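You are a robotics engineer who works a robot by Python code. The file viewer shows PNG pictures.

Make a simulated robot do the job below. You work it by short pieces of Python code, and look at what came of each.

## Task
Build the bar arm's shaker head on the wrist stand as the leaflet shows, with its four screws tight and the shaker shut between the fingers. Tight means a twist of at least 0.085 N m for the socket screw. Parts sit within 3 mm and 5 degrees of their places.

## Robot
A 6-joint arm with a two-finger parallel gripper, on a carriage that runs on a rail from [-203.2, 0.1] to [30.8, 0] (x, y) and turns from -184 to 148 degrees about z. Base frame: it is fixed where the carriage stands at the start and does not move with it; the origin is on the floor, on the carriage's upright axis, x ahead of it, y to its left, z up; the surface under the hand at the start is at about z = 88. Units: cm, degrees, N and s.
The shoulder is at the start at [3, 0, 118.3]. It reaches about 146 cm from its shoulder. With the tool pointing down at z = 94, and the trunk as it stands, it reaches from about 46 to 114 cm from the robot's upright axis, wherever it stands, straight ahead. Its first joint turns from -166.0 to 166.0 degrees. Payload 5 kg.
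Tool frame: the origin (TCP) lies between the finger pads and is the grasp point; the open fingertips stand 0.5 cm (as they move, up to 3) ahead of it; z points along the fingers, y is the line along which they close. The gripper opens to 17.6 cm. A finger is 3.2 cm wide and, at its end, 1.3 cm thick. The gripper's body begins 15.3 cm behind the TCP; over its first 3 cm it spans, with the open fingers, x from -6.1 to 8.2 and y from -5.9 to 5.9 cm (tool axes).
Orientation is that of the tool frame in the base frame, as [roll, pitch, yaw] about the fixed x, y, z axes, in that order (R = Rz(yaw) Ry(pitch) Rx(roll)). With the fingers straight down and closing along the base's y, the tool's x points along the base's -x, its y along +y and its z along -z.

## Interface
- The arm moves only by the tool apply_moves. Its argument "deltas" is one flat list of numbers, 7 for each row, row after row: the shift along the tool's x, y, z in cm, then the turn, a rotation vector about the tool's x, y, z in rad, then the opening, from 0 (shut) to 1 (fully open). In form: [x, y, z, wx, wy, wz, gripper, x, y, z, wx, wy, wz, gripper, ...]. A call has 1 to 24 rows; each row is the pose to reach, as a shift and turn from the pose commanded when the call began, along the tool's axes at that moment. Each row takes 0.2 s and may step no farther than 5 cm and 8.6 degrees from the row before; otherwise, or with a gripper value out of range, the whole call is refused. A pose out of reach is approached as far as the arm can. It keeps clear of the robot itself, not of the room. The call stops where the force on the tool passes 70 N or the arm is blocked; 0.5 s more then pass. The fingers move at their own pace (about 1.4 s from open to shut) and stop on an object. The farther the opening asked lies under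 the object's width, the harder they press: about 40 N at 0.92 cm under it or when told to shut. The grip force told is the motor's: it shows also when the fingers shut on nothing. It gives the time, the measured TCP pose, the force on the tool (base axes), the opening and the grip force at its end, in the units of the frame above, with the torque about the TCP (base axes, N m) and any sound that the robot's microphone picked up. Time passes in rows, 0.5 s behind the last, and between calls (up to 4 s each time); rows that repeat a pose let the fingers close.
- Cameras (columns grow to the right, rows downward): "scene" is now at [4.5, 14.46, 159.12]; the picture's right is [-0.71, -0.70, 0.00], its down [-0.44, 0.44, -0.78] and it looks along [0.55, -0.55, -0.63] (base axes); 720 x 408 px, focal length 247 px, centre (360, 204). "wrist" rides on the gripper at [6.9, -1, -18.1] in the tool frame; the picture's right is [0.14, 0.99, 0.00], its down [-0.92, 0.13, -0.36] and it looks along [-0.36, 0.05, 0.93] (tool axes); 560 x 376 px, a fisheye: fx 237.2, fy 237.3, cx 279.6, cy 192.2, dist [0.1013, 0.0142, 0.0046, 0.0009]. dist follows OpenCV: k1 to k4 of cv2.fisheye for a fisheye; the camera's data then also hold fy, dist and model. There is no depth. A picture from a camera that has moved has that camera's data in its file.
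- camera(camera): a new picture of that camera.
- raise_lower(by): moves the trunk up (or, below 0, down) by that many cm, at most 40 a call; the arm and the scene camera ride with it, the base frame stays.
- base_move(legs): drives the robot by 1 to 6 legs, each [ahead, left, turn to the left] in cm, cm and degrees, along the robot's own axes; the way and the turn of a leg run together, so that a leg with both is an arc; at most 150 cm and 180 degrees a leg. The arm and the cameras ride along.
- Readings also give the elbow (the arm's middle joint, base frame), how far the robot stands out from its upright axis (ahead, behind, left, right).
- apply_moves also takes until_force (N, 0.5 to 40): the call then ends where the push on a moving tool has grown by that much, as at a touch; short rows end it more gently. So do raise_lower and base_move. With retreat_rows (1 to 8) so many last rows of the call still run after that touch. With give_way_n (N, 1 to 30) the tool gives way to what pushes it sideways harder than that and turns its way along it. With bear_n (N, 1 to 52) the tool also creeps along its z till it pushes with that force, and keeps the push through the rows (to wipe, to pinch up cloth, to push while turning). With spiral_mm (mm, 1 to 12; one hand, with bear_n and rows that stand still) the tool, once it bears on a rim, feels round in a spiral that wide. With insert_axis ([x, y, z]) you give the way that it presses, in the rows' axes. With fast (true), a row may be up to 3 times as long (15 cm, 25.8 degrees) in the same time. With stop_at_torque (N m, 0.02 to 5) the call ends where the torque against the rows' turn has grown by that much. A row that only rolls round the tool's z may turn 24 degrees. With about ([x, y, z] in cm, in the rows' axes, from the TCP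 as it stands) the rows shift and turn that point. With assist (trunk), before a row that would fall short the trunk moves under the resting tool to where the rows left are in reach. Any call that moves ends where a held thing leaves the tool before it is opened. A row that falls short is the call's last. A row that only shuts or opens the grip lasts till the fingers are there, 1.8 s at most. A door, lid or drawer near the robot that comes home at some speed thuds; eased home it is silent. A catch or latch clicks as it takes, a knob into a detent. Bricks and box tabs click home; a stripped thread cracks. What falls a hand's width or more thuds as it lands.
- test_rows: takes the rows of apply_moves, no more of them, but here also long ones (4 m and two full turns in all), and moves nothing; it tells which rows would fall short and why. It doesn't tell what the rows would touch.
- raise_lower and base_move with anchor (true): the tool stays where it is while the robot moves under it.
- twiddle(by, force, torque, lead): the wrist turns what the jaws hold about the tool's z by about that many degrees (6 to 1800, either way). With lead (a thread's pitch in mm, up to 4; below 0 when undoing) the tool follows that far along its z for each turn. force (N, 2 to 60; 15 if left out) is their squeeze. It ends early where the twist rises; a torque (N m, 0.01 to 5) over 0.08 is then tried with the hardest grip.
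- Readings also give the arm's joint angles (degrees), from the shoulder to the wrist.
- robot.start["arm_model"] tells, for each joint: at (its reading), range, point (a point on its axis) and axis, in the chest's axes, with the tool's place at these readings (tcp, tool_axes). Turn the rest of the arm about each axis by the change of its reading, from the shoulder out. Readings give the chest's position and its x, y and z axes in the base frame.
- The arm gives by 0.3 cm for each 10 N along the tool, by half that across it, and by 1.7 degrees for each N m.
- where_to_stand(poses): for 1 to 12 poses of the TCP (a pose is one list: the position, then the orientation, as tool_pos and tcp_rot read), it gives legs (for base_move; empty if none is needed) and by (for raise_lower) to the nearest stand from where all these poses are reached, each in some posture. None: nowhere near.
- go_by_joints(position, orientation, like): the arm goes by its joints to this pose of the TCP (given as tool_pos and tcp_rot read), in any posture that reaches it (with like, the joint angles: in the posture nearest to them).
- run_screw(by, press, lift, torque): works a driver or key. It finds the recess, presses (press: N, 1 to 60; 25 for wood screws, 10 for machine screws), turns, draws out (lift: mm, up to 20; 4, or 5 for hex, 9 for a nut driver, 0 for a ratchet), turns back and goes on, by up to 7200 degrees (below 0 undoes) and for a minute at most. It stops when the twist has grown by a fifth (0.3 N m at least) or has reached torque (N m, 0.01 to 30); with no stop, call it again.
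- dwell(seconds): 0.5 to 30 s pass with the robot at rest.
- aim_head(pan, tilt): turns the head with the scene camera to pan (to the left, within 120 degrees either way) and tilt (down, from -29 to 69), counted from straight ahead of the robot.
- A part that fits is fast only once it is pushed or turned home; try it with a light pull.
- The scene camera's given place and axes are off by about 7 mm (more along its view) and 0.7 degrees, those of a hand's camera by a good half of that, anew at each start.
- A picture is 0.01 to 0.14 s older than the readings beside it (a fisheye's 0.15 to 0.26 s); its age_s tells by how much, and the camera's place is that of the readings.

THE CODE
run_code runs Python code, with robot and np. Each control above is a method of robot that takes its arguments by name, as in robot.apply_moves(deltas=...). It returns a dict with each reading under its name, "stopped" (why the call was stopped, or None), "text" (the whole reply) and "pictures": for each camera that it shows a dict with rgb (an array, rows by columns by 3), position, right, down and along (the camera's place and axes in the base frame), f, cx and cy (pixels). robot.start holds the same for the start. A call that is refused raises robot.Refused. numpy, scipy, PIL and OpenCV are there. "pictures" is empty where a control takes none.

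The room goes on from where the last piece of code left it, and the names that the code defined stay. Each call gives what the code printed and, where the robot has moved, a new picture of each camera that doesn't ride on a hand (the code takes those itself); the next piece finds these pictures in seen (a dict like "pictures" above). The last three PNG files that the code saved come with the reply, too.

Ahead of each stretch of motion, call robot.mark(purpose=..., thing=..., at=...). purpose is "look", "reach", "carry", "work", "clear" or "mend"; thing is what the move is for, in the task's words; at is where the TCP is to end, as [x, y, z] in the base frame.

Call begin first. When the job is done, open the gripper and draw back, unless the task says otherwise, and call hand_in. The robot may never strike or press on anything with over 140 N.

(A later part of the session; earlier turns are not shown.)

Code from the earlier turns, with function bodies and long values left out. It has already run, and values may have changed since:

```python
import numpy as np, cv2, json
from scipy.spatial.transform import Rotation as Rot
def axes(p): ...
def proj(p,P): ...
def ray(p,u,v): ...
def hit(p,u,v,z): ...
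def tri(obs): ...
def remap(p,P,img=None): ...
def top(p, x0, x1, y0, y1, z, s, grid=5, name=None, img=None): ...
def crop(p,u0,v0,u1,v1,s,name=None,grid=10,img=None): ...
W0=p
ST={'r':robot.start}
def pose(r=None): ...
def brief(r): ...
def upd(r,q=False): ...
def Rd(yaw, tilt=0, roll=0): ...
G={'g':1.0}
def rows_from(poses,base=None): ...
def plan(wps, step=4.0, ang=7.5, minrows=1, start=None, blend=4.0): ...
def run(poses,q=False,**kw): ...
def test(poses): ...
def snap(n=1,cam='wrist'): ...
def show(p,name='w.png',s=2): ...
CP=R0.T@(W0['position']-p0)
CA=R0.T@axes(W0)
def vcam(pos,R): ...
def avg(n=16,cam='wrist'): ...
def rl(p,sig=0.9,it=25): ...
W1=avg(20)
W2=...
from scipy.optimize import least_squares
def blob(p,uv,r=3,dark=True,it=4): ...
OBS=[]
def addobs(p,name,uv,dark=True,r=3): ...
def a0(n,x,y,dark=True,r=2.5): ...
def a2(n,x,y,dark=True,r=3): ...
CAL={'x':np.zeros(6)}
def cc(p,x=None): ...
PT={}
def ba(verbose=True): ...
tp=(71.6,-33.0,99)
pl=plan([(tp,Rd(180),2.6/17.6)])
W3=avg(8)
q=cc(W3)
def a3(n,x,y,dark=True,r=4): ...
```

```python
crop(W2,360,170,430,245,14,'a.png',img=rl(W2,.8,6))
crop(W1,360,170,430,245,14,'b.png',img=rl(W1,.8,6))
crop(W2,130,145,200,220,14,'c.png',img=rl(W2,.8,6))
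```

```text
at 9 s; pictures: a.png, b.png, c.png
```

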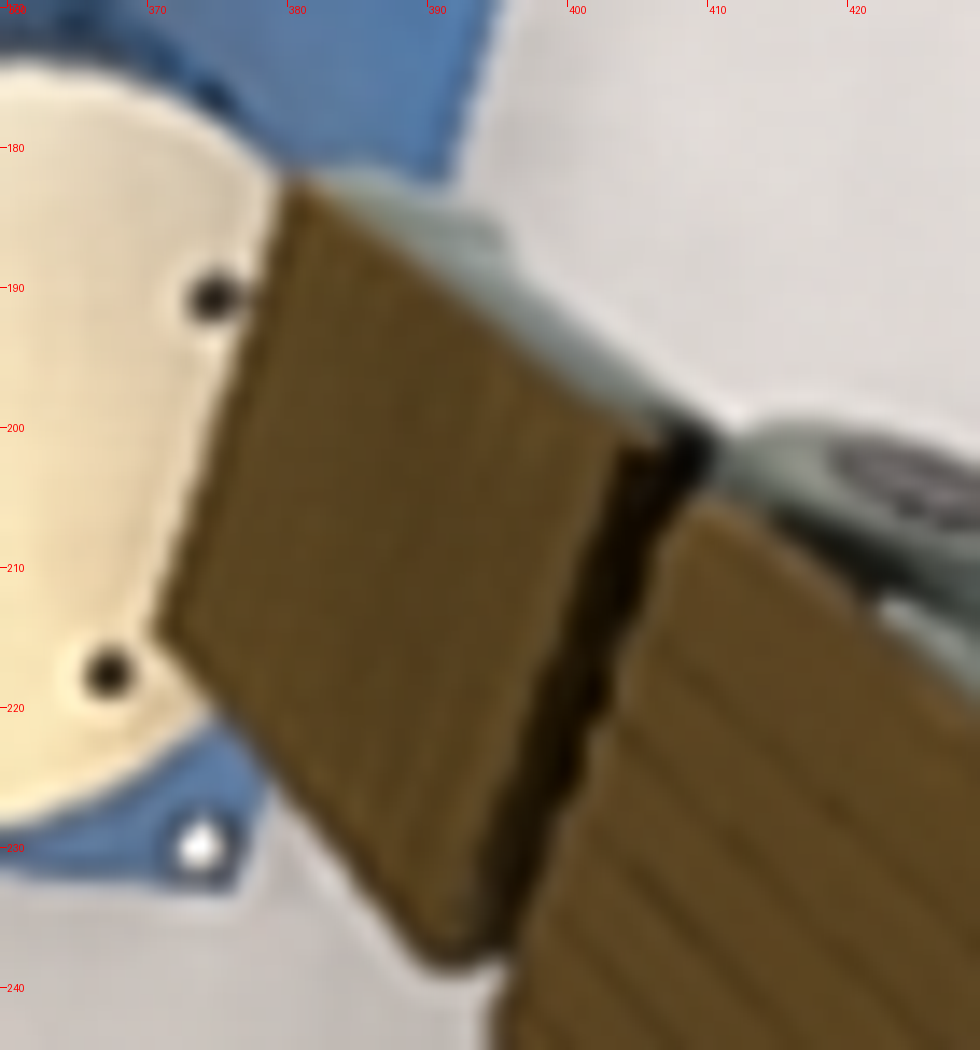

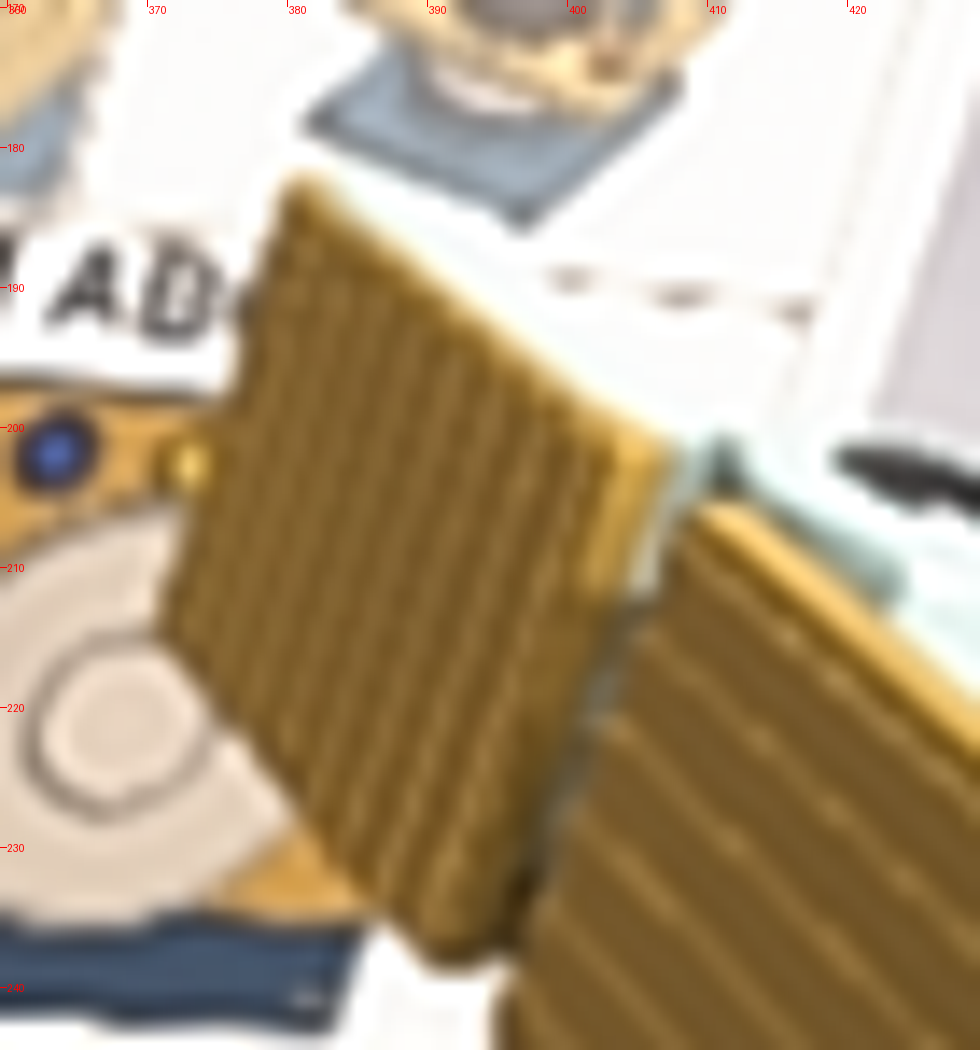

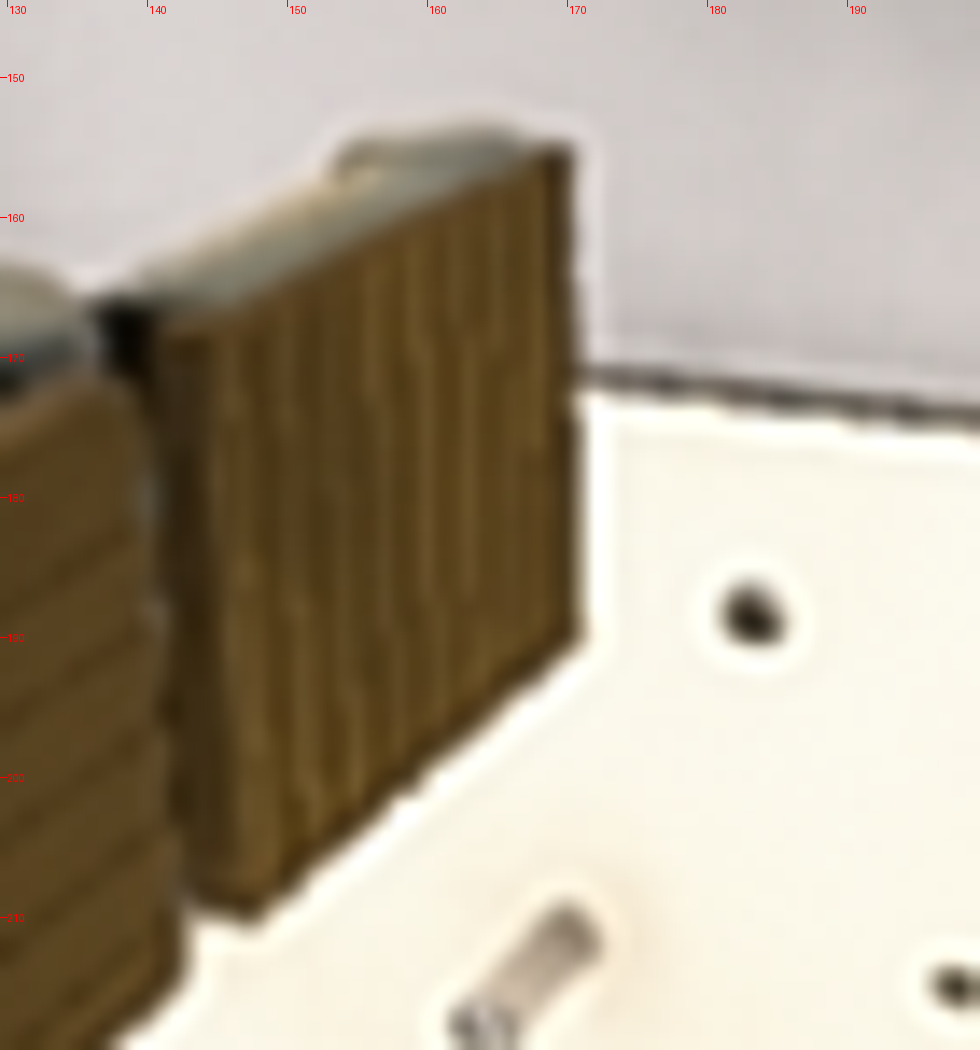

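```python
TC=dict(W0); TC.update(position=CP,right=CA[:,0],down=CA[:,1],along=CA[:,2])
TIPS=[(17.61,[(170.4,154.6),(171.1,190.4),(379.8,181.6),(370.4,214.6)]),(2.63,[(262.5,157.5),(258.7,191),(292,161.8),(287.2,194)])]
def ba(verbose=True):
    names=sorted({n for _,n,_ in OBS if sum(m==n for _,m,_ in OBS)>=2})
    ob=[o for o in OBS if o[1] in names]; pics=list({id(o[0]):o[0] for o in ob}.values())
    X0=[tri([(cc(p),*uv) for p,m,uv in ob if m==n])[0] for n in names]
    grp=[([names.index(m) for q,m,uv in ob if q is p],np.array([uv for q,m,uv in ob if q is p])) for p in pics]
    K=10
    def res(v):
        X=v[K:].reshape(-1,3); o=[v[:3]/.4,v[3:6]/.4,[(v[7]-.5)/.08,v[9]/.05]]
        for (w,uv),z in zip(TIPS,v[7:9]):
            Q=np.array([[sx*v[6],sy*(w/2+v[9]),z] for sy in(-1,1) for sx in(1,-1)])
            o.append(((proj(cc(TC,v[:6]),Q)-np.array(uv))/.35).ravel())
        for p,(ix,uv) in zip(pics,grp): o.append(((proj(cc(p,v[:6]),X[ix])-uv)/.25).ravel())
        for pre in (('f_','d_'),('c_',),('h',),('p',),('q',)):
            ix=[i for i,n in enumerate(names) if n.startswith(pre)]
            if ix: o.append((X[ix,2]-X[ix,2].mean())/.02)
        return np.concatenate(o)
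    s=least_squares(res,np.concatenate([CAL['x'],[1.5,.5,2.8,0],np.ravel(X0)]),loss='soft_l1')
    CAL['x']=s.x[:6]; X=s.x[K:].reshape(-1,3); PT.update(dict(zip(names,X)))
    C=np.linalg.inv(s.jac.T@s.jac)
    print('cal',np.round(s.x[:K],3),'sd',np.round(np.sqrt(np.diag(C))[:K],3)); print('tip res',np.round(s.fun[8:24]*.35,1))
    for p,(ix,uv) in zip(pics,grp):
        e=proj(cc(p),X[ix])-uv; print(len(ix),'mean',np.round(e.mean(0),2),'rms',np.round(np.sqrt((e**2).mean()),2))
    if verbose:
        for n in names: print(n,np.round(PT[n],2))
np.set_printoptions(suppress=True,linewidth=160)
ba()
print('dowel top',tri([(cc(W3),269.4,165.7),(cc(W2),164,217.6)]))
print('dowel foot',tri([(cc(W3),270.2,160.1),(cc(W2),170,211.6)]))
print('screw top',tri([(cc(W3),323,81.6),(cc(W2),225,244)]))
```

```text
cal [-0.417  0.149  0.257 -1.036  0.255  0.062  1.586  0.494  3.048  0.032] sd [0.043 0.03  0.095 0.049 0.065 0.077 0.015 0.079 0.115 0.02 ]
tip res [-0.  -0.  -0.2  0.2 -0.  -0.1 -0.4 -0.  -0.1  0.4 -0.1 -0.4  0.  -0.  -0.4  0.1]
17 mean [0.03 0.  ] rms 0.24
18 mean [-0.02 -0.03] rms 0.2
10 mean [0.02 0.21] rms 0.48
c_mm [ 35.59 -46.44  88.47]
c_mp [ 35.53 -33.81  88.47]
c_pm [ 48.12 -46.46  88.47]
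c_pp [ 48.09 -33.82  88.47]
d_y [ 41.88 -37.12  92.6 ]
f_mp [ 39.65 -38.03  92.6 ]
f_pm [ 44.13 -42.5   92.6 ]
f_pp [ 44.1  -38.05  92.6 ]
h1 [ 61.58 -33.32  88.66]
h2 [ 66.65 -33.38  88.67]
h3 [ 64.07 -37.85  88.67]
h4 [ 69.04 -37.89  88.67]
p1 [ 68.51 -55.16  88.54]
p2 [ 72.46 -53.27  88.55]
p3 [ 74.22 -54.85  88.55]
p4 [ 74.35 -57.21  88.54]
p5 [ 72.78 -58.97  88.54]
p6 [ 70.42 -59.1   88.54]
dowel top (array([ 71.60662466, -33.45890618,  91.13694594]), [array([ 0.2, -0.6]), array([-0.4, -0.1])])
dowel foot (array([ 71.52605196, -33.41475495,  88.77197369]), [array([ 0.2, -0.5]), array([-0.4, -0.1])])
screw top (array([ 61.64255739, -28.74943101,  89.36306424]), [array([ 0.4, -0.6]), array([-0.4, -0.3])])
at 9 s; pictures: none, as the robot has not moved
```

```python
def cc(p,x=None,e=None):
    x=CAL['x'] if x is None else x
    A=axes(p); Rt=A@CA.T; tp=np.asarray(p['position'])-Rt@CP
    if e is not None: Rt=Rot.from_rotvec(np.radians(e[3:])).as_matrix()@Rt; tp=tp+e[:3]
    A2=Rt@Rot.from_rotvec(np.radians(x[3:6])).as_matrix()@CA
    q=dict(p); q.update(position=tp+Rt@(CP+x[:3]),right=A2[:,0],down=A2[:,1],along=A2[:,2])
    if len(x)>6: q.update(f=p['f']*(1+x[6]/100),fy=p['fy']*(1+x[6]/100),cx=p['cx']+x[7],cy=p['cy']+x[8])
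    return q
CAL['x']=np.r_[CAL['x'][:6],0,0,0]
def ba(verbose=True,sp=.04,sr=.15,sf=.01,sc=.01):
    names=sorted({n for _,n,_ in OBS if sum(m==n for _,m,_ in OBS)>=2})
    ob=[o for o in OBS if o[1] in names]; pics=list({id(o[0]):o[0] for o in ob}.values())
    X0=[tri([(cc(p),*uv) for p,m,uv in ob if m==n])[0] for n in names]
    grp=[([names.index(m) for q,m,uv in ob if q is p],np.array([uv for q,m,uv in ob if q is p])) for p in pics]
    K=13; K2=K+6*len(pics)
    def res(v):
        X=v[K2:].reshape(-1,3); E=v[K:K2].reshape(-1,6); o=[v[:3]/.4,v[3:6]/.5,[v[6]/sf,v[7]/sc,v[8]/sc,(v[10]-.5)/.05,v[12]/.05,(v[11]-3)/.08],(E[:,:3]/sp).ravel(),(E[:,3:]/sr).ravel()]
        for (w,uv),z in zip(TIPS,v[10:12]):
            Q=np.array([[sx*v[9],sy*(w/2+v[12]),z] for sy in(-1,1) for sx in(1,-1)])
            o.append(((proj(cc(TC,v[:9]),Q)-np.array(uv))/.3).ravel())
        for p,(ix,uv),e in zip(pics,grp,E): o.append(((proj(cc(p,v[:9],e),X[ix])-uv)/.15).ravel())
        for pre in (('f_','d_'),('c_',),('h',),('p',),('q',)):
            ix=[i for i,n in enumerate(names) if n.startswith(pre)]
            if ix: o.append((X[ix,2]-X[ix,2].mean())/.02)
        return np.concatenate(o)
    s=least_squares(res,np.concatenate([CAL['x'],[1.58,.5,3,0],np.zeros(K2-K),np.ravel(X0)]),loss='soft_l1')
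    CAL['x']=s.x[:9]; X=s.x[K2:].reshape(-1,3); PT.update(dict(zip(names,X))); E=s.x[K:K2].reshape(-1,6)
    print('cost',round(s.cost,1),'cal',np.round(s.x[:K],3))
    for p,(ix,uv),e in zip(pics,grp,E):
        d=proj(cc(p,None,e),X[ix])-uv; print(len(ix),'e',np.round(e,2),'rms',np.round(np.sqrt((d**2).mean()),2))
    if verbose:
        for n in names: print(n,np.round(PT[n],2))
ba(False,.005,.01,1,2)
ba(False,.04,.3)
ba(False,.3,.05)
ba(True,.2,.2)
```

```text
cost 63.9 cal [-0.328  0.065 -0.187 -0.987  0.827  0.151  1.873 -0.651 -1.526  1.592  0.479  3.082  0.046]
17 e [-0.  0. -0.  0.  0. -0.] rms 0.13
18 e [ 0.   -0.   -0.   -0.    0.   -0.01] rms 0.28
10 e [ 0.    0.    0.   -0.   -0.    0.01] rms 0.32
cost 20.0 cal [-0.403  0.258  0.243 -0.738  0.217  0.147 -0.    -0.     0.     1.585  0.487  3.024  0.035]
17 e [-0.01 -0.   -0.02  0.12 -0.03 -0.27] rms 0.12
18 e [ 0.03 -0.01  0.03 -0.41  0.14 -0.25] rms 0.07
10 e [-0.01  0.02 -0.01 -0.15 -0.04  0.51] rms 0.05
cost 29.3 cal [-0.404  0.143  0.274 -1.02   0.186  0.056 -0.    -0.    -0.     1.583  0.491  3.014  0.03 ]
17 e [ 0.02 -0.04 -0.15  0.03  0.   -0.08] rms 0.12
18 e [ 0.02 -0.13 -0.   -0.    0.   -0.01] rms 0.08
10 e [-0.04  0.19  0.15 -0.02 -0.    0.42] rms 0.08
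cost 18.7 cal [-0.379  0.178  0.28  -0.935  0.112  0.082 -0.    -0.    -0.     1.584  0.492  3.01   0.03 ]
17 e [-0.03 -0.06 -0.17  0.27 -0.06 -0.21] rms 0.1
18 e [ 0.08 -0.07  0.07 -0.11  0.08 -0.08] rms 0.07
10 e [-0.04  0.14  0.06 -0.2   0.    0.54] rms 0.04
c_mm [ 35.98 -46.55  89.02]
c_mp [ 35.94 -34.09  89.03]
c_pm [ 48.32 -46.59  89.03]
c_pp [ 48.33 -34.12  89.02]
d_y [ 42.17 -37.34  93.04]
f_mp [ 39.96 -38.24  93.04]
f_pm [ 44.37 -42.66  93.04]
f_pp [ 44.36 -38.26  93.04]
h1 [ 61.66 -33.32  88.62]
h2 [ 66.67 -33.35  88.62]
h3 [ 64.15 -37.86  88.63]
h4 [ 69.15 -37.87  88.62]
p1 [ 68.66 -55.25  88.48]
p2 [ 72.63 -53.33  88.49]
p3 [ 74.4  -54.92  88.49]
p4 [ 74.54 -57.3   88.48]
p5 [ 72.94 -59.06  88.48]
p6 [ 70.56 -59.2   88.48]
at 9 s; pictures: none, as the robot has not moved
```

```python
q=cc(W3)
f=hit(q,270.2,160.1,88.62); print(f,hit(q,269.4,165.7,91.05),hit(q,*[o[2] for o in OBS if o[0] is W3 and o[1]=='h2'][0],88.62))
tp=(f[0]+.03,f[1],93.3)
run(plan([(tp,Rd(180),1.8/17.6)],step=2.5))
W4=avg(6); crop(W4,225,120,335,230,9,'a.png',img=rl(W4,.8,8))
def totool(P,tcp=None):
    p_,R_=tcp or pose(); return R_.T@(np.asarray(P)-p_)
print(proj(cc(TC),[[0,0,2.25],[0,0,3],[0,0,4.68]]))
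```

```text
[ 71.65463754 -33.45849181  88.62      ] [ 71.72069332 -33.5001593   91.05      ] [ 66.70299588 -33.41653024  88.62      ]
t 11.0 pos [71.59, -33.38, 93.25] rot [-179.8, -0.2, -179.6] F [-0.8, -0.3, 0.5] M [-0.02, 0.0, 0.0] w 2.22 gf 0.1 J [25.8, 42.0, 0.0, 104.9, -0.4, 33.2, -25.8] stop: None
  > joints allow a turn about the tool's z of: [190.0, -140.0]
[[275.05651079 179.05403587]
 [275.06470098 176.51235687]
 [275.08198549 171.37907709]]
at 11 s; pictures: scene, a.png
```

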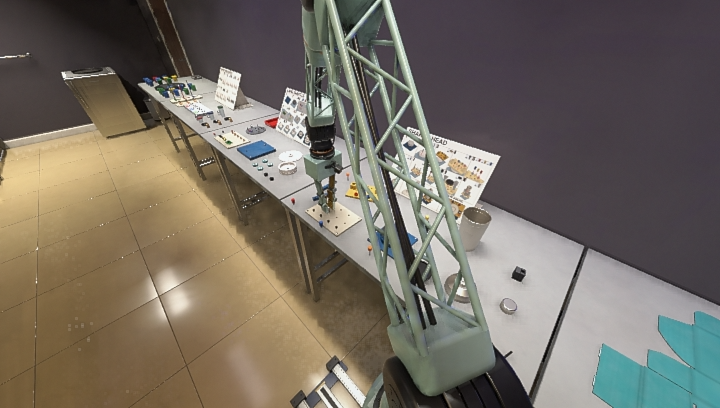

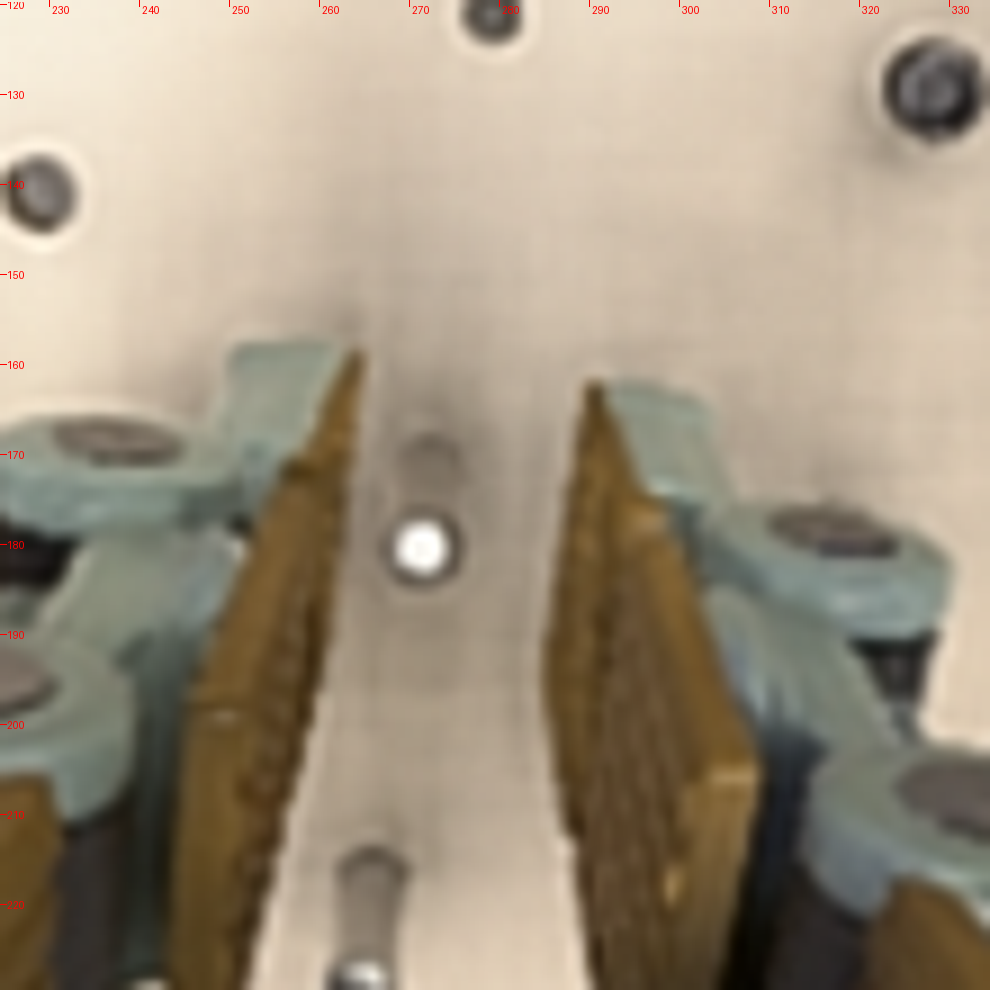

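```python
def auto(p,names,r=None):
    q=cc(p)
    for n in names:
        uv=proj(q,PT[n]); d=np.linalg.norm(PT[n]-q['position']); rr=r or (0.42 if n not in('h3','h4','d_x','d_y','p3','p5') else .5)*237/d+.6
        b=blob(p,uv,rr,not n.startswith('c_'),8)
        if b is not None and np.linalg.norm(b-uv)<5: OBS.append((p,n,b)); print(n,np.round(b-uv,1),end='; ')
        else: print('miss',n,end='; ')
    print()
auto(W4,['h1','h2','h3','h4','p1','p2','p3','p4','p5','p6'])
ba(False,.15,.3)
q=cc(W4); print(hit(q,272.6,171.6,88.62),hit(q,271.4,180.6,91.05),hit(q,265.8,217.2,88.62))
print(tri([(cc(W4),271.4,180.6),(cc(W2),164,217.6)]))
print(robot.camera(camera='wrist')['pictures']['wrist']['position'],W4['position'])
```

```text
h1 [-3.6  0.1]; h2 [-3.1  0.1]; h3 [-3.5  0.3]; h4 [-2.8  0.4]; p1 [-1.6  1. ]; p2 [-1.7  0.8]; p3 [-1.5  0.6]; p4 [-1.3  0.5]; p5 [-1.2  0.7]; p6 [-1.3  0.9]; 
cost 19.6 cal [-0.37   0.25   0.277 -0.76   0.093  0.139 -0.    -0.    -0.     1.584  0.492  3.01   0.03 ]
17 e [-0.04 -0.04 -0.16  0.31 -0.12 -0.22] rms 0.1
18 e [ 0.11 -0.09  0.08 -0.3   0.17 -0.09] rms 0.07
10 e [-0.02  0.01  0.03 -0.22  0.01  0.58] rms 0.04
10 e [-0.03  0.13  0.01 -0.05 -0.02 -0.12] rms 0.05
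[ 71.64635836 -33.59081554  88.62      ] [ 71.78399692 -33.63734325  91.05      ] [ 76.70136541 -33.64826799  88.62      ]
(array([ 71.52885212, -33.63090279,  91.59567   ]), [array([ 0.3, -0.8]), array([-0.5, -0.1])])
[ 64.83 -34.31 111.32] [ 64.83 -34.31 111.32]
at 11 s; pictures: none, as the robot has not moved
```

```python
def E(e): return Rot.from_euler('xyz',e,degrees=True).as_matrix()
Ms=[((57.47,-63.44,123.44),E([-179.9,0,180])),((46.49,-64.51,102.53),E([-179.5,-59.8,-90.1])),((55.24,-46.11,105.91),E([179.6,-.2,-90.4])),((71.6,-32.99,99.07),E([179.7,.1,179.9])),((71.59,-33.38,93.25),E([-179.8,-.2,-179.6]))]
Ts=[((46.5,-64.5,102.5),Rd(-90,60)),((55,-46,106),Rd(-90)),((71.6,-33,99),Rd(180)),(tp,Rd(180))]
Cs=[(np.array([57.4,-63.46,123.47]),Rd(180))]
for (mp,mR),(tp_,tR) in zip(Ms,Ts):
    cp,cR=Cs[-1]; Cs.append((cp+cR@mR.T@(np.array(tp_)-mp),cR@mR.T@tR))
for (cp,cR),(mp,mR) in zip(Cs,Ms): print(np.round(cp,2),np.round(Rot.from_matrix(cR).as_euler('xyz',degrees=True),2),'M-C',np.round(mp-cp,2),np.round(np.degrees(Rot.from_matrix(mR@cR.T).as_rotvec()),2))
def setpose(p,C):
    if 'meas' not in p: p['meas']={k:p[k] for k in('position','right','down','along')}
    A=C[1]@CA; p.update(position=C[0]+C[1]@CP,right=A[:,0],down=A[:,1],along=A[:,2]); p['tcp']=(C[0].copy(),C[1].copy())
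for p,C in zip([W0,W1,W2,W3,W4],Cs): setpose(p,C)
ba(False,.15,.3); ba(True,.03,.05)
```

```text
[ 57.4  -63.46 123.47] [180.   0. 180.] M-C [ 0.07  0.02 -0.03] [-0.1  0.   0. ]
[ 46.43 -64.48 102.53] [180.  -59.9 -90. ] M-C [ 0.06 -0.03  0.  ] [ 0.1  -0.25  0.33]
[ 55.06 -46.02 105.93] [179.75  -0.1  -90.33] M-C [ 0.18 -0.09 -0.02] [-0.1   0.15 -0.07]
[ 71.42 -32.88  99.08] [ 179.9     0.15 -179.93] M-C [ 0.18 -0.11 -0.01] [ 0.2   0.05 -0.17]
[ 71.52 -33.36  93.32] [-179.8     0.05 -179.83] M-C [ 0.07 -0.02 -0.07] [0.   0.25 0.23]
cost 19.8 cal [-0.397  0.229  0.267 -0.812  0.174  0.124 -0.    -0.    -0.     1.584  0.491  3.014  0.031]
17 e [-0.03 -0.04 -0.15  0.24 -0.26 -0.2 ] rms 0.1
18 e [ 0.09 -0.05  0.19 -0.24  0.17 -0.22] rms 0.07
10 e [-0.12 -0.03 -0.02 -0.11  0.09  0.31] rms 0.04
10 e [ 0.04  0.19  0.   -0.07  0.05  0.01] rms 0.05
cost 49.0 cal [-0.413  0.218  0.243 -0.896  0.25   0.266  0.    -0.    -0.     1.589  0.488  3.022  0.034]
17 e [ 0.02 -0.   -0.04  0.01 -0.08 -0.03] rms 0.16
18 e [-0.   -0.04  0.12 -0.05  0.02 -0.22] rms 0.07
10 e [-0.13 -0.    0.   -0.01  0.02  0.26] rms 0.05
10 e [ 0.02  0.23 -0.01  0.   -0.   -0.02] rms 0.05
c_mm [ 35.71 -46.45  88.62]
c_mp [ 35.7  -33.87  88.62]
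c_pm [ 48.17 -46.52  88.62]
c_pp [ 48.21 -33.91  88.62]
d_y [ 42.02 -37.23  92.83]
f_mp [ 39.81 -38.13  92.83]
f_pm [ 44.23 -42.58  92.83]
f_pp [ 44.23 -38.16  92.83]
h1 [ 61.61 -33.37  88.69]
h2 [ 66.63 -33.42  88.69]
h3 [ 64.09 -37.93  88.71]
h4 [ 69.11 -37.94  88.69]
p1 [ 68.55 -55.31  88.6 ]
p2 [ 72.53 -53.41  88.61]
p3 [ 74.29 -55.    88.61]
p4 [ 74.41 -57.38  88.6 ]
p5 [ 72.81 -59.14  88.61]
p6 [ 70.44 -59.26  88.6 ]
at 11 s; pictures: none, as the robot has not moved
```

```python
ST['C']=Cs[-1]
def meas(r=None):
    r=r or ST['r']; return np.array(r['tool_pos'],float),E(r['tcp_rot'])
def pose(r=None): return ST['C'][0].copy(),ST['C'][1].copy()
def blendC(k):
    (cp,cR),(mp,mR)=ST['C'],meas()
    ST['C']=(cp+k*(mp-cp),Rot.from_rotvec(k*Rot.from_matrix(mR@cR.T).as_rotvec()).as_matrix()@cR)
def run(poses,q=False,**kw):
    k=int(np.ceil(len(poses)/24)); m=int(np.ceil(len(poses)/k))
    for i in range(0,len(poses),m):
        ch=poses[i:i+m]
        r=upd(robot.apply_moves(deltas=rows_from(ch),**kw),q=True); G['g']=float(ch[-1][2])
        ST['C']=(np.array(ch[-1][0],float),ch[-1][1])
        if r['stopped'] or 'bear_n' in kw or 'give_way_n' in kw or np.linalg.norm(meas()[0]-ST['C'][0])>.6:
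            ST['C']=meas()
            if r['stopped']: break
    if not q:
        brief(r); (cp,cR),(mp,mR)=ST['C'],meas(); print('   M-C',np.round(mp-cp,2),np.round(np.degrees(Rot.from_matrix(mR@cR.T).as_rotvec()),2))
    return r
def avg(n=6,cam='wrist'):
    ps=[robot.camera(camera=cam)['pictures'][cam] for _ in range(n+1)][1:]
    p=dict(ps[-1]); p['f32']=np.mean([q['rgb'].astype(np.float32) for q in ps],0); p['rgb']=np.clip(p['f32']+.5,0,255).astype(np.uint8)
    if cam=='wrist': setpose(p,pose())
    return p
def gw(w): return w/17.6
def path(wps,g=None,**kw):
    # wps: (pos,R); the opening is set once, from the first row on
    g=G['g'] if g is None else g
    return [(a,b,g) for a,b,_ in plan([(w[0],w[1],g) for w in wps],**kw)]
def grip(w,**kw):
    p_,R_=pose(); return run([(p_,R_,gw(w))],**kw)
def vheight(p,foot,uv):
    zs=np.arange(foot[2]-3,foot[2]+25,.01); d=np.linalg.norm(proj(p,np.c_[np.full_like(zs,foot[0]),np.full_like(zs,foot[1]),zs])-uv,axis=1); return round(zs[d.argmin()],2),round(d.min(),1)
f2=hit(cc(W2),170,211.6,88.65); print(f2,vheight(cc(W2),f2,(164,217.6)))
q=cc(W4); t=hit(q,271.4,180.6,91.2); print(t)
tp=np.array([t[0]-.03,t[1]+.02,93.4])
run([(tp,Rd(180),G['g'])])
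W5=avg(3); print(blob(W5,(274,180),4,False),proj(cc(TC),[0,0,2.2]))
crop(W5,225,120,335,230,9,'a.png',img=rl(W5,.8,8))
```

```text
[ 71.59622987 -33.32894845  88.65      ] (np.float64(91.02), np.float64(0.5))
[ 71.65338085 -33.67883669  91.2       ]
t 11.5 pos [71.73, -33.66, 93.41] rot [-179.8, -0.1, 179.9] F [-0.9, -0.6, 0.2] M [-0.01, 0.06, -0.01] w 1.77 gf 0.1 J [26.0, 42.1, 0.0, 104.4, -0.4, 33.6, -25.5] stop: None
  > joints allow a turn about the tool's z of: [200.0, -140.0]
   M-C [ 0.11 -0.    0.01] [-0.2  0.1 -0.1]
[272.41628948 180.01786936] [274.9790753  179.27256067]
at 12 s; pictures: scene, a.png
```

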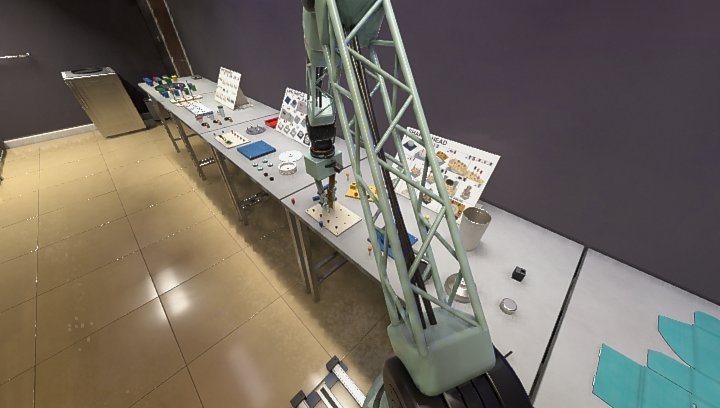

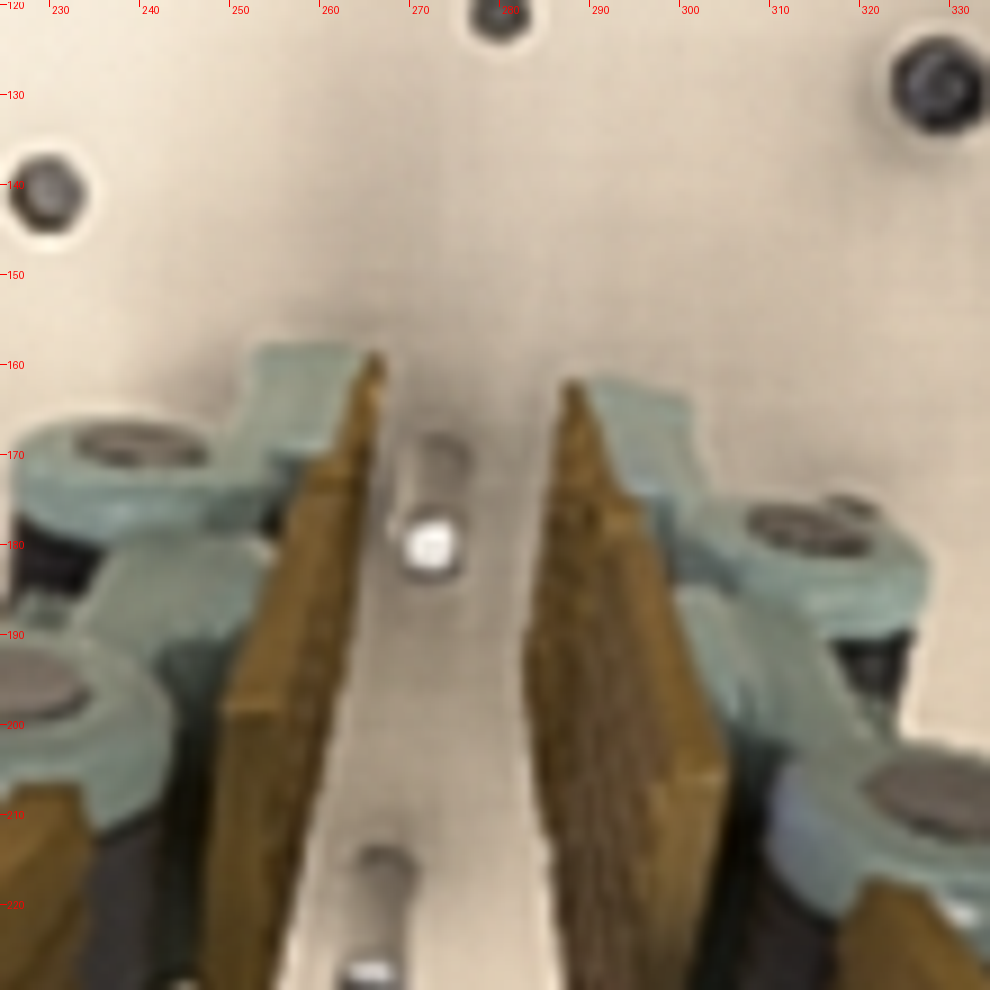

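```python
tp=tp+np.array([-.03,-.21,-.1])
run([(tp,Rd(180),G['g'])],q=True)
W6=avg(2); b=blob(W6,(274,180),4,False); print(b)
if abs(b[0]-275)<1.6:
    grip(0)
    W7=avg(4); crop(W7,225,120,335,230,9,'a.png',img=rl(W7,.8,8))
```

```text
[275.69550089 179.41281882]
t 12.8 pos [71.58, -33.83, 93.37] rot [-180.0, -0.2, 179.9] F [0.0, 3.2, 1.0] M [0.12, -0.03, 0.0] w 0.81 gf 39.6 J [26.2, 42.2, 0.0, 104.4, -0.1, 33.7, -26.0] stop: None
  > mean force: [-0.35, 1.5, -0.18]
  > joints allow a turn about the tool's z of: [200.0, -140.0]
   M-C [-0.01  0.04  0.07] [ 0.   0.2 -0.1]
at 13 s; pictures: scene, a.png
```

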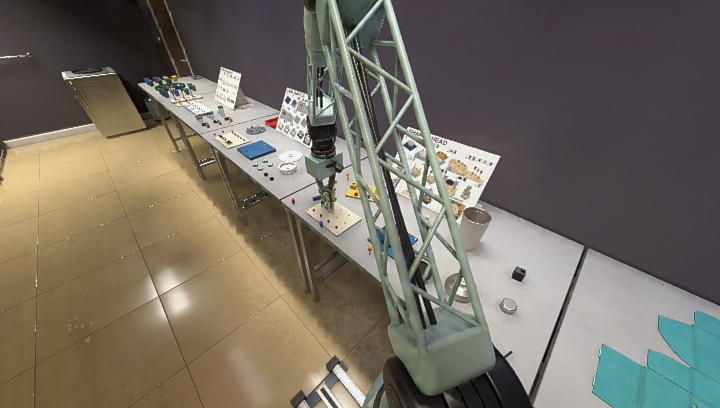

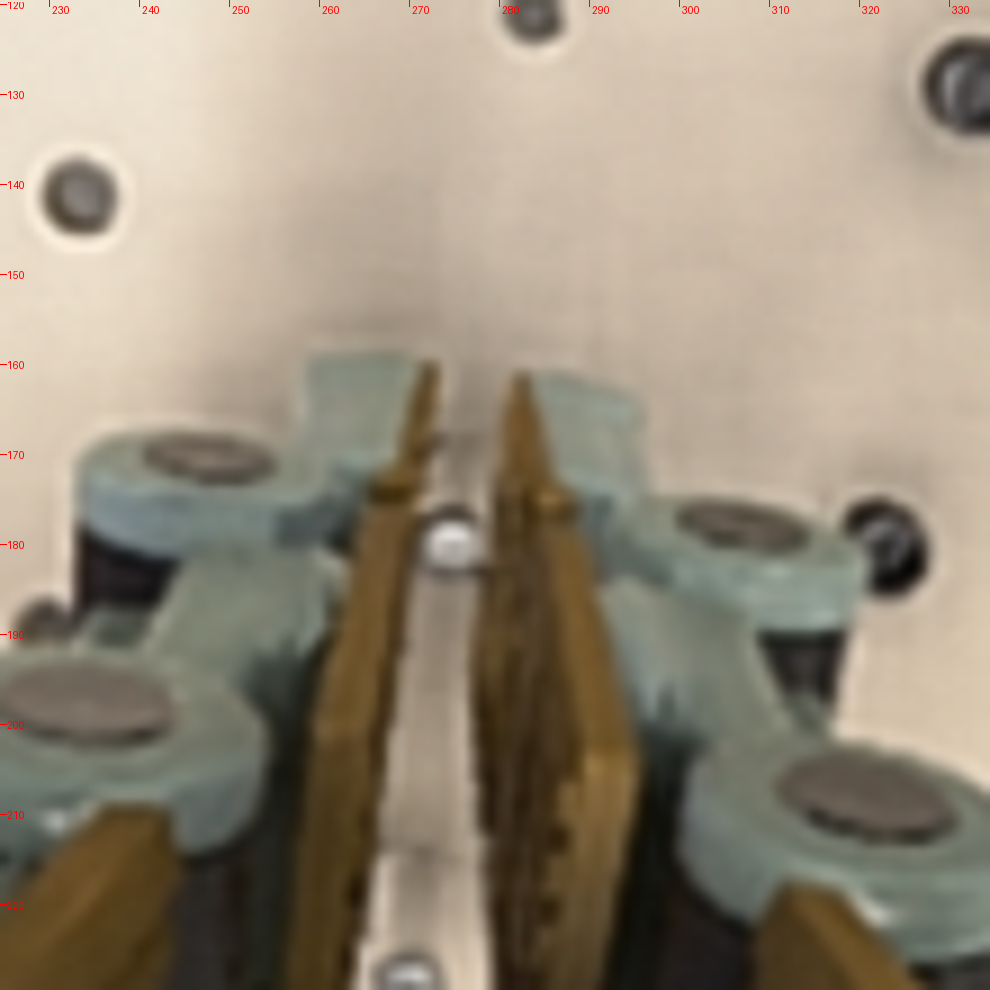

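```python
p_,R_=pose(); tp=np.array([44.2,-37.3,99.4])
robot.mark(purpose='carry',thing='dowel pin',at=[42.05,-37.3,96.3])
run(path([(p_+[0,0,1.5],R_)],step=1.0)[:-1]+path([(p_+[0,0,7],R_),((52,-36.3,100.6),R_),(tp,R_)],start=(p_+[0,0,.75],R_)))
W8=avg(6); show(W8); crop(W8,205,85,345,215,8,'a.png',img=rl(W8,.8,8))
```

```text
t 15.6 pos [44.24, -37.26, 99.32] rot [-180.0, -0.1, 179.9] F [0.0, 0.2, 0.0] M [0.02, 0.06, 0.02] w 0.81 gf 39.9 J [42.0, 26.8, 0.0, 130.5, -0.1, 22.8, -41.8] stop: None
  > joints allow a turn about the tool's z of: [210.0, -130.0]
   M-C [ 0.04  0.04 -0.08] [ 0.   0.1 -0.1]
at 16 s; pictures: scene, w.png, a.png
```

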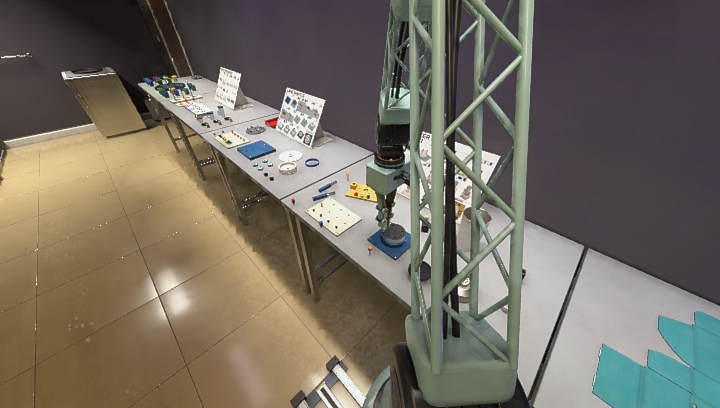

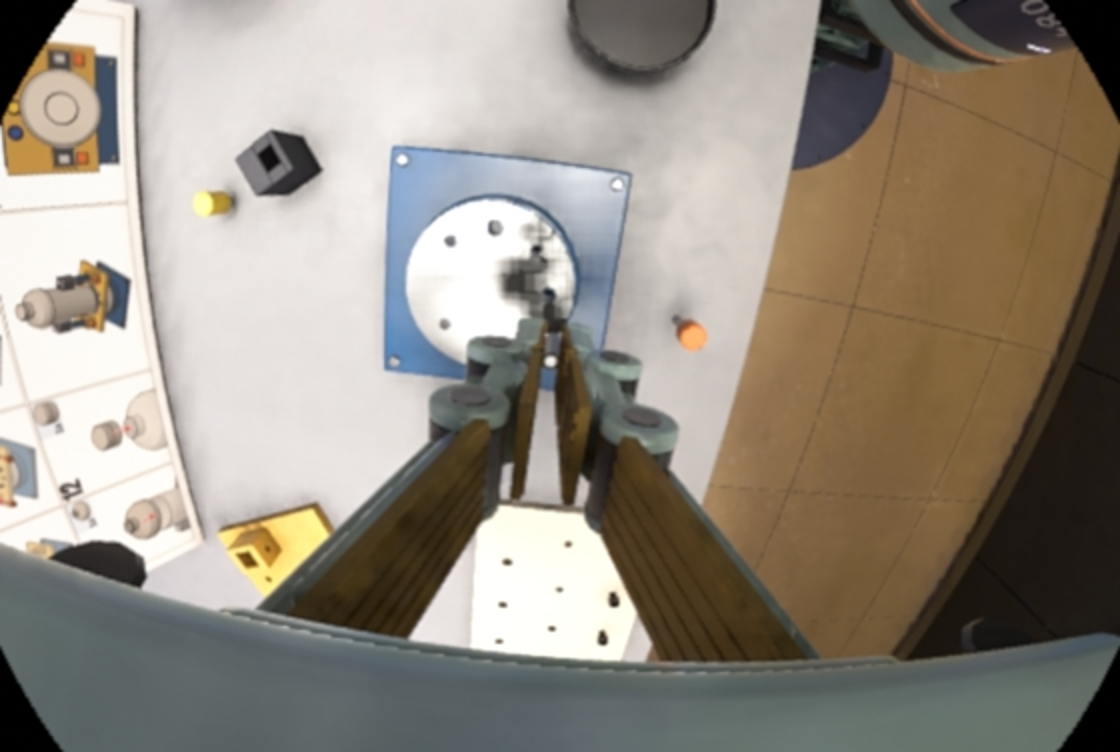

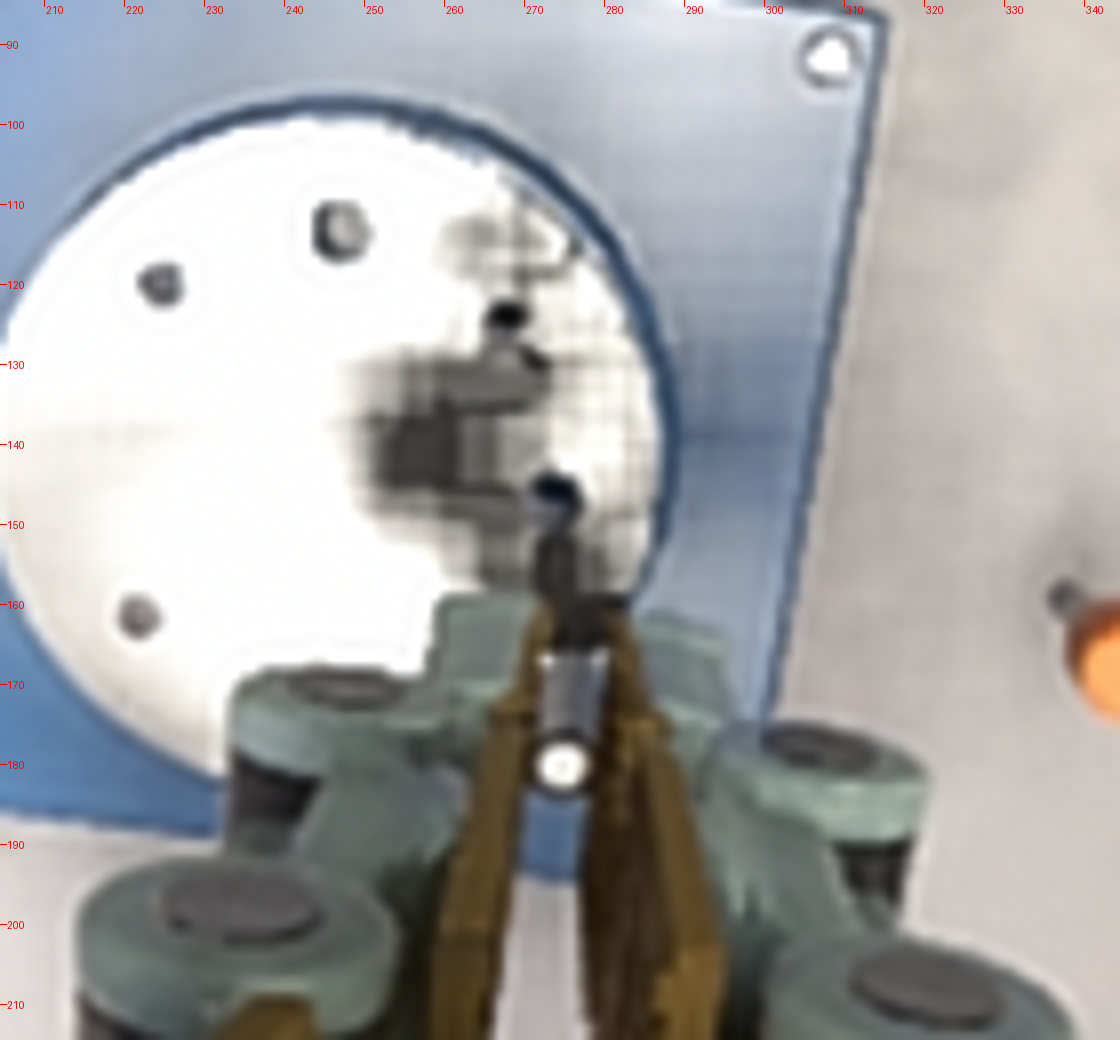

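```python
RB=3.15; k_=RB/np.sqrt(2)
FL={'f_pp':(k_,k_),'f_mp':(-k_,k_),'f_pm':(k_,-k_),'f_mm':(-k_,-k_),'d_y':(0,RB),'d_x':(-RB,0)}
def fitpat(p,pat,obs,x0,zfix=None):
    q=cc(p); ns=list(obs); L=np.array([list(pat[n])+[0]*(3-len(pat[n])) for n in ns],float); uv=np.array([obs[n] for n in ns])
    def pts(v,L=L): return Rot.from_euler('z',v[3],degrees=True).apply(L)+v[:3]
    s=least_squares(lambda v:np.r_[(proj(q,pts(v))-uv).ravel(),(v[2]-zfix)*100 if zfix else 0],x0)
    print('fit',np.round(s.x,2),'res',np.round(s.fun[:-1],1))
    return s.x,{n:pts(s.x,np.array([list(pat[n])+[0]*(3-len(pat[n]))],float))[0] for n in pat}
ob={'d_x':(247,113.3),'f_mm':blob(W8,(224.5,120),4),'f_pm':blob(W8,(221.7,161.4),4),'f_mp':(267.7,124.2),'d_y':(273.7,147.2)}
v,H=fitpat(W8,FL,ob,[42,-40.4,92.8,0]); print(H['d_y'])
v,H=fitpat(W8,FL,{k:ob[k] for k in('d_x','f_mm','f_pm','f_mp')},[42,-40.4,92.8,0]); print(H['d_y'])
for n in('d_x','f_mm','f_pm','f_mp'): OBS.append((W8,n,np.array(ob[n])))
for n,uv in[('c_mp',(308,91.7)),('c_mm',(200.5,79.5)),('c_pm',(197,180.5))]: addobs(W8,n,np.array(uv),False,3)
ba(True,.1,.15)
print(hit(cc(TC),275.8,168.6,5.3),hit(cc(TC),274.6,180.2,2.0))
```

```text
fit [ 42.2  -40.83  92.6    0.36] res [-0.1 -0.1 -0.1 -0.2  0.1 -0.1 -0.1  0.5  0.2 -0.2]
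[ 42.18183465 -37.68285242  92.59680597]
fit [ 42.19 -40.82  92.63   0.54] res [-0.1 -0.2 -0.1 -0.2  0.3  0.  -0.   0.4]
[ 42.16125251 -37.66880589  92.63258114]
cost 35.3 cal [-0.352  0.201  0.279 -0.881  0.045  0.101 -0.    -0.    -0.     1.585  0.492  3.01   0.032]
19 e [ 0.01 -0.04 -0.14 -0.   -0.12 -0.07] rms 0.12
18 e [ 0.06 -0.15  0.12 -0.38  0.07 -0.07] rms 0.12
10 e [-0.17 -0.05 -0.01 -0.06  0.06  0.41] rms 0.05
10 e [ 0.01  0.18 -0.02 -0.05  0.02  0.11] rms 0.05
7 e [ 0.03  0.12  0.04  0.13 -0.15 -0.3 ] rms 0.06
c_mm [ 35.98 -46.81  89.11]
c_mp [ 35.98 -34.4   89.11]
c_pm [ 48.32 -46.77  89.1 ]
c_pp [ 48.31 -34.36  89.1 ]
d_x [ 39.09 -40.65  93.04]
d_y [ 42.15 -37.55  93.04]
f_mm [ 40.01 -42.83  93.04]
f_mp [ 39.94 -38.46  93.04]
f_pm [ 44.37 -42.84  93.05]
f_pp [ 44.33 -38.46  93.04]
h1 [ 61.61 -33.48  88.66]
h2 [ 66.63 -33.5   88.66]
h3 [ 64.11 -38.02  88.68]
h4 [ 69.13 -38.01  88.66]
p1 [ 68.66 -55.37  88.6 ]
p2 [ 72.63 -53.45  88.62]
p3 [ 74.4  -55.04  88.62]
p4 [ 74.53 -57.42  88.61]
p5 [ 72.94 -59.18  88.61]
p6 [ 70.57 -59.32  88.61]
[0.11852896 0.05004429 5.3       ] [-0.0270304  -0.03928022  2.        ]
at 16 s; pictures: none, as the robot has not moved
```

```python
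run(path([((42.25,-37.70,98.6),Rd(180))],step=1.5),q=True)
W9=avg(3); crop(W9,225,120,335,230,9,'a.png',img=rl(W9,.8,8))
def press(n,spiral=None,rows=1,**kw):
    p_,R_=pose()
    if spiral: kw['spiral_mm']=spiral
    return run([(p_,R_,G['g'])]*rows,bear_n=n,**kw)
robot.mark(purpose='work',thing='dowel pin',at=[42.25,-37.7,96.2])
r=press(15,3)
W10=avg(3); crop(W10,225,120,335,230,9,'b.png',img=rl(W10,.8,8))
```

```text
t 26.7 pos [42.19, -37.41, 96.28] rot [-179.5, -1.9, 179.8] F [0.9, 0.0, 0.5] M [0.04, 0.04, -0.01] w 0.81 gf 39.8 J [42.7, 29.3, 0.0, 132.4, -5.1, 19.4, -37.7] stop: stopped in row 1: it sank and bears again, or is held from two sides; the commanded pose is now the measured one
  > mean force: [-0.24, -0.14, 7.54]
  > joints allow a turn about the tool's z of: [210.0, -130.0]
  > the tool went since the first touch: [-0.12, 0.14, -2.11]
  > stopped in row 1: it sank and bears again, or is held from two sides; the commanded pose is now the measured one
   M-C [0. 0. 0.] [0. 0. 0.]
at 27 s; pictures: scene, a.png, b.png
```

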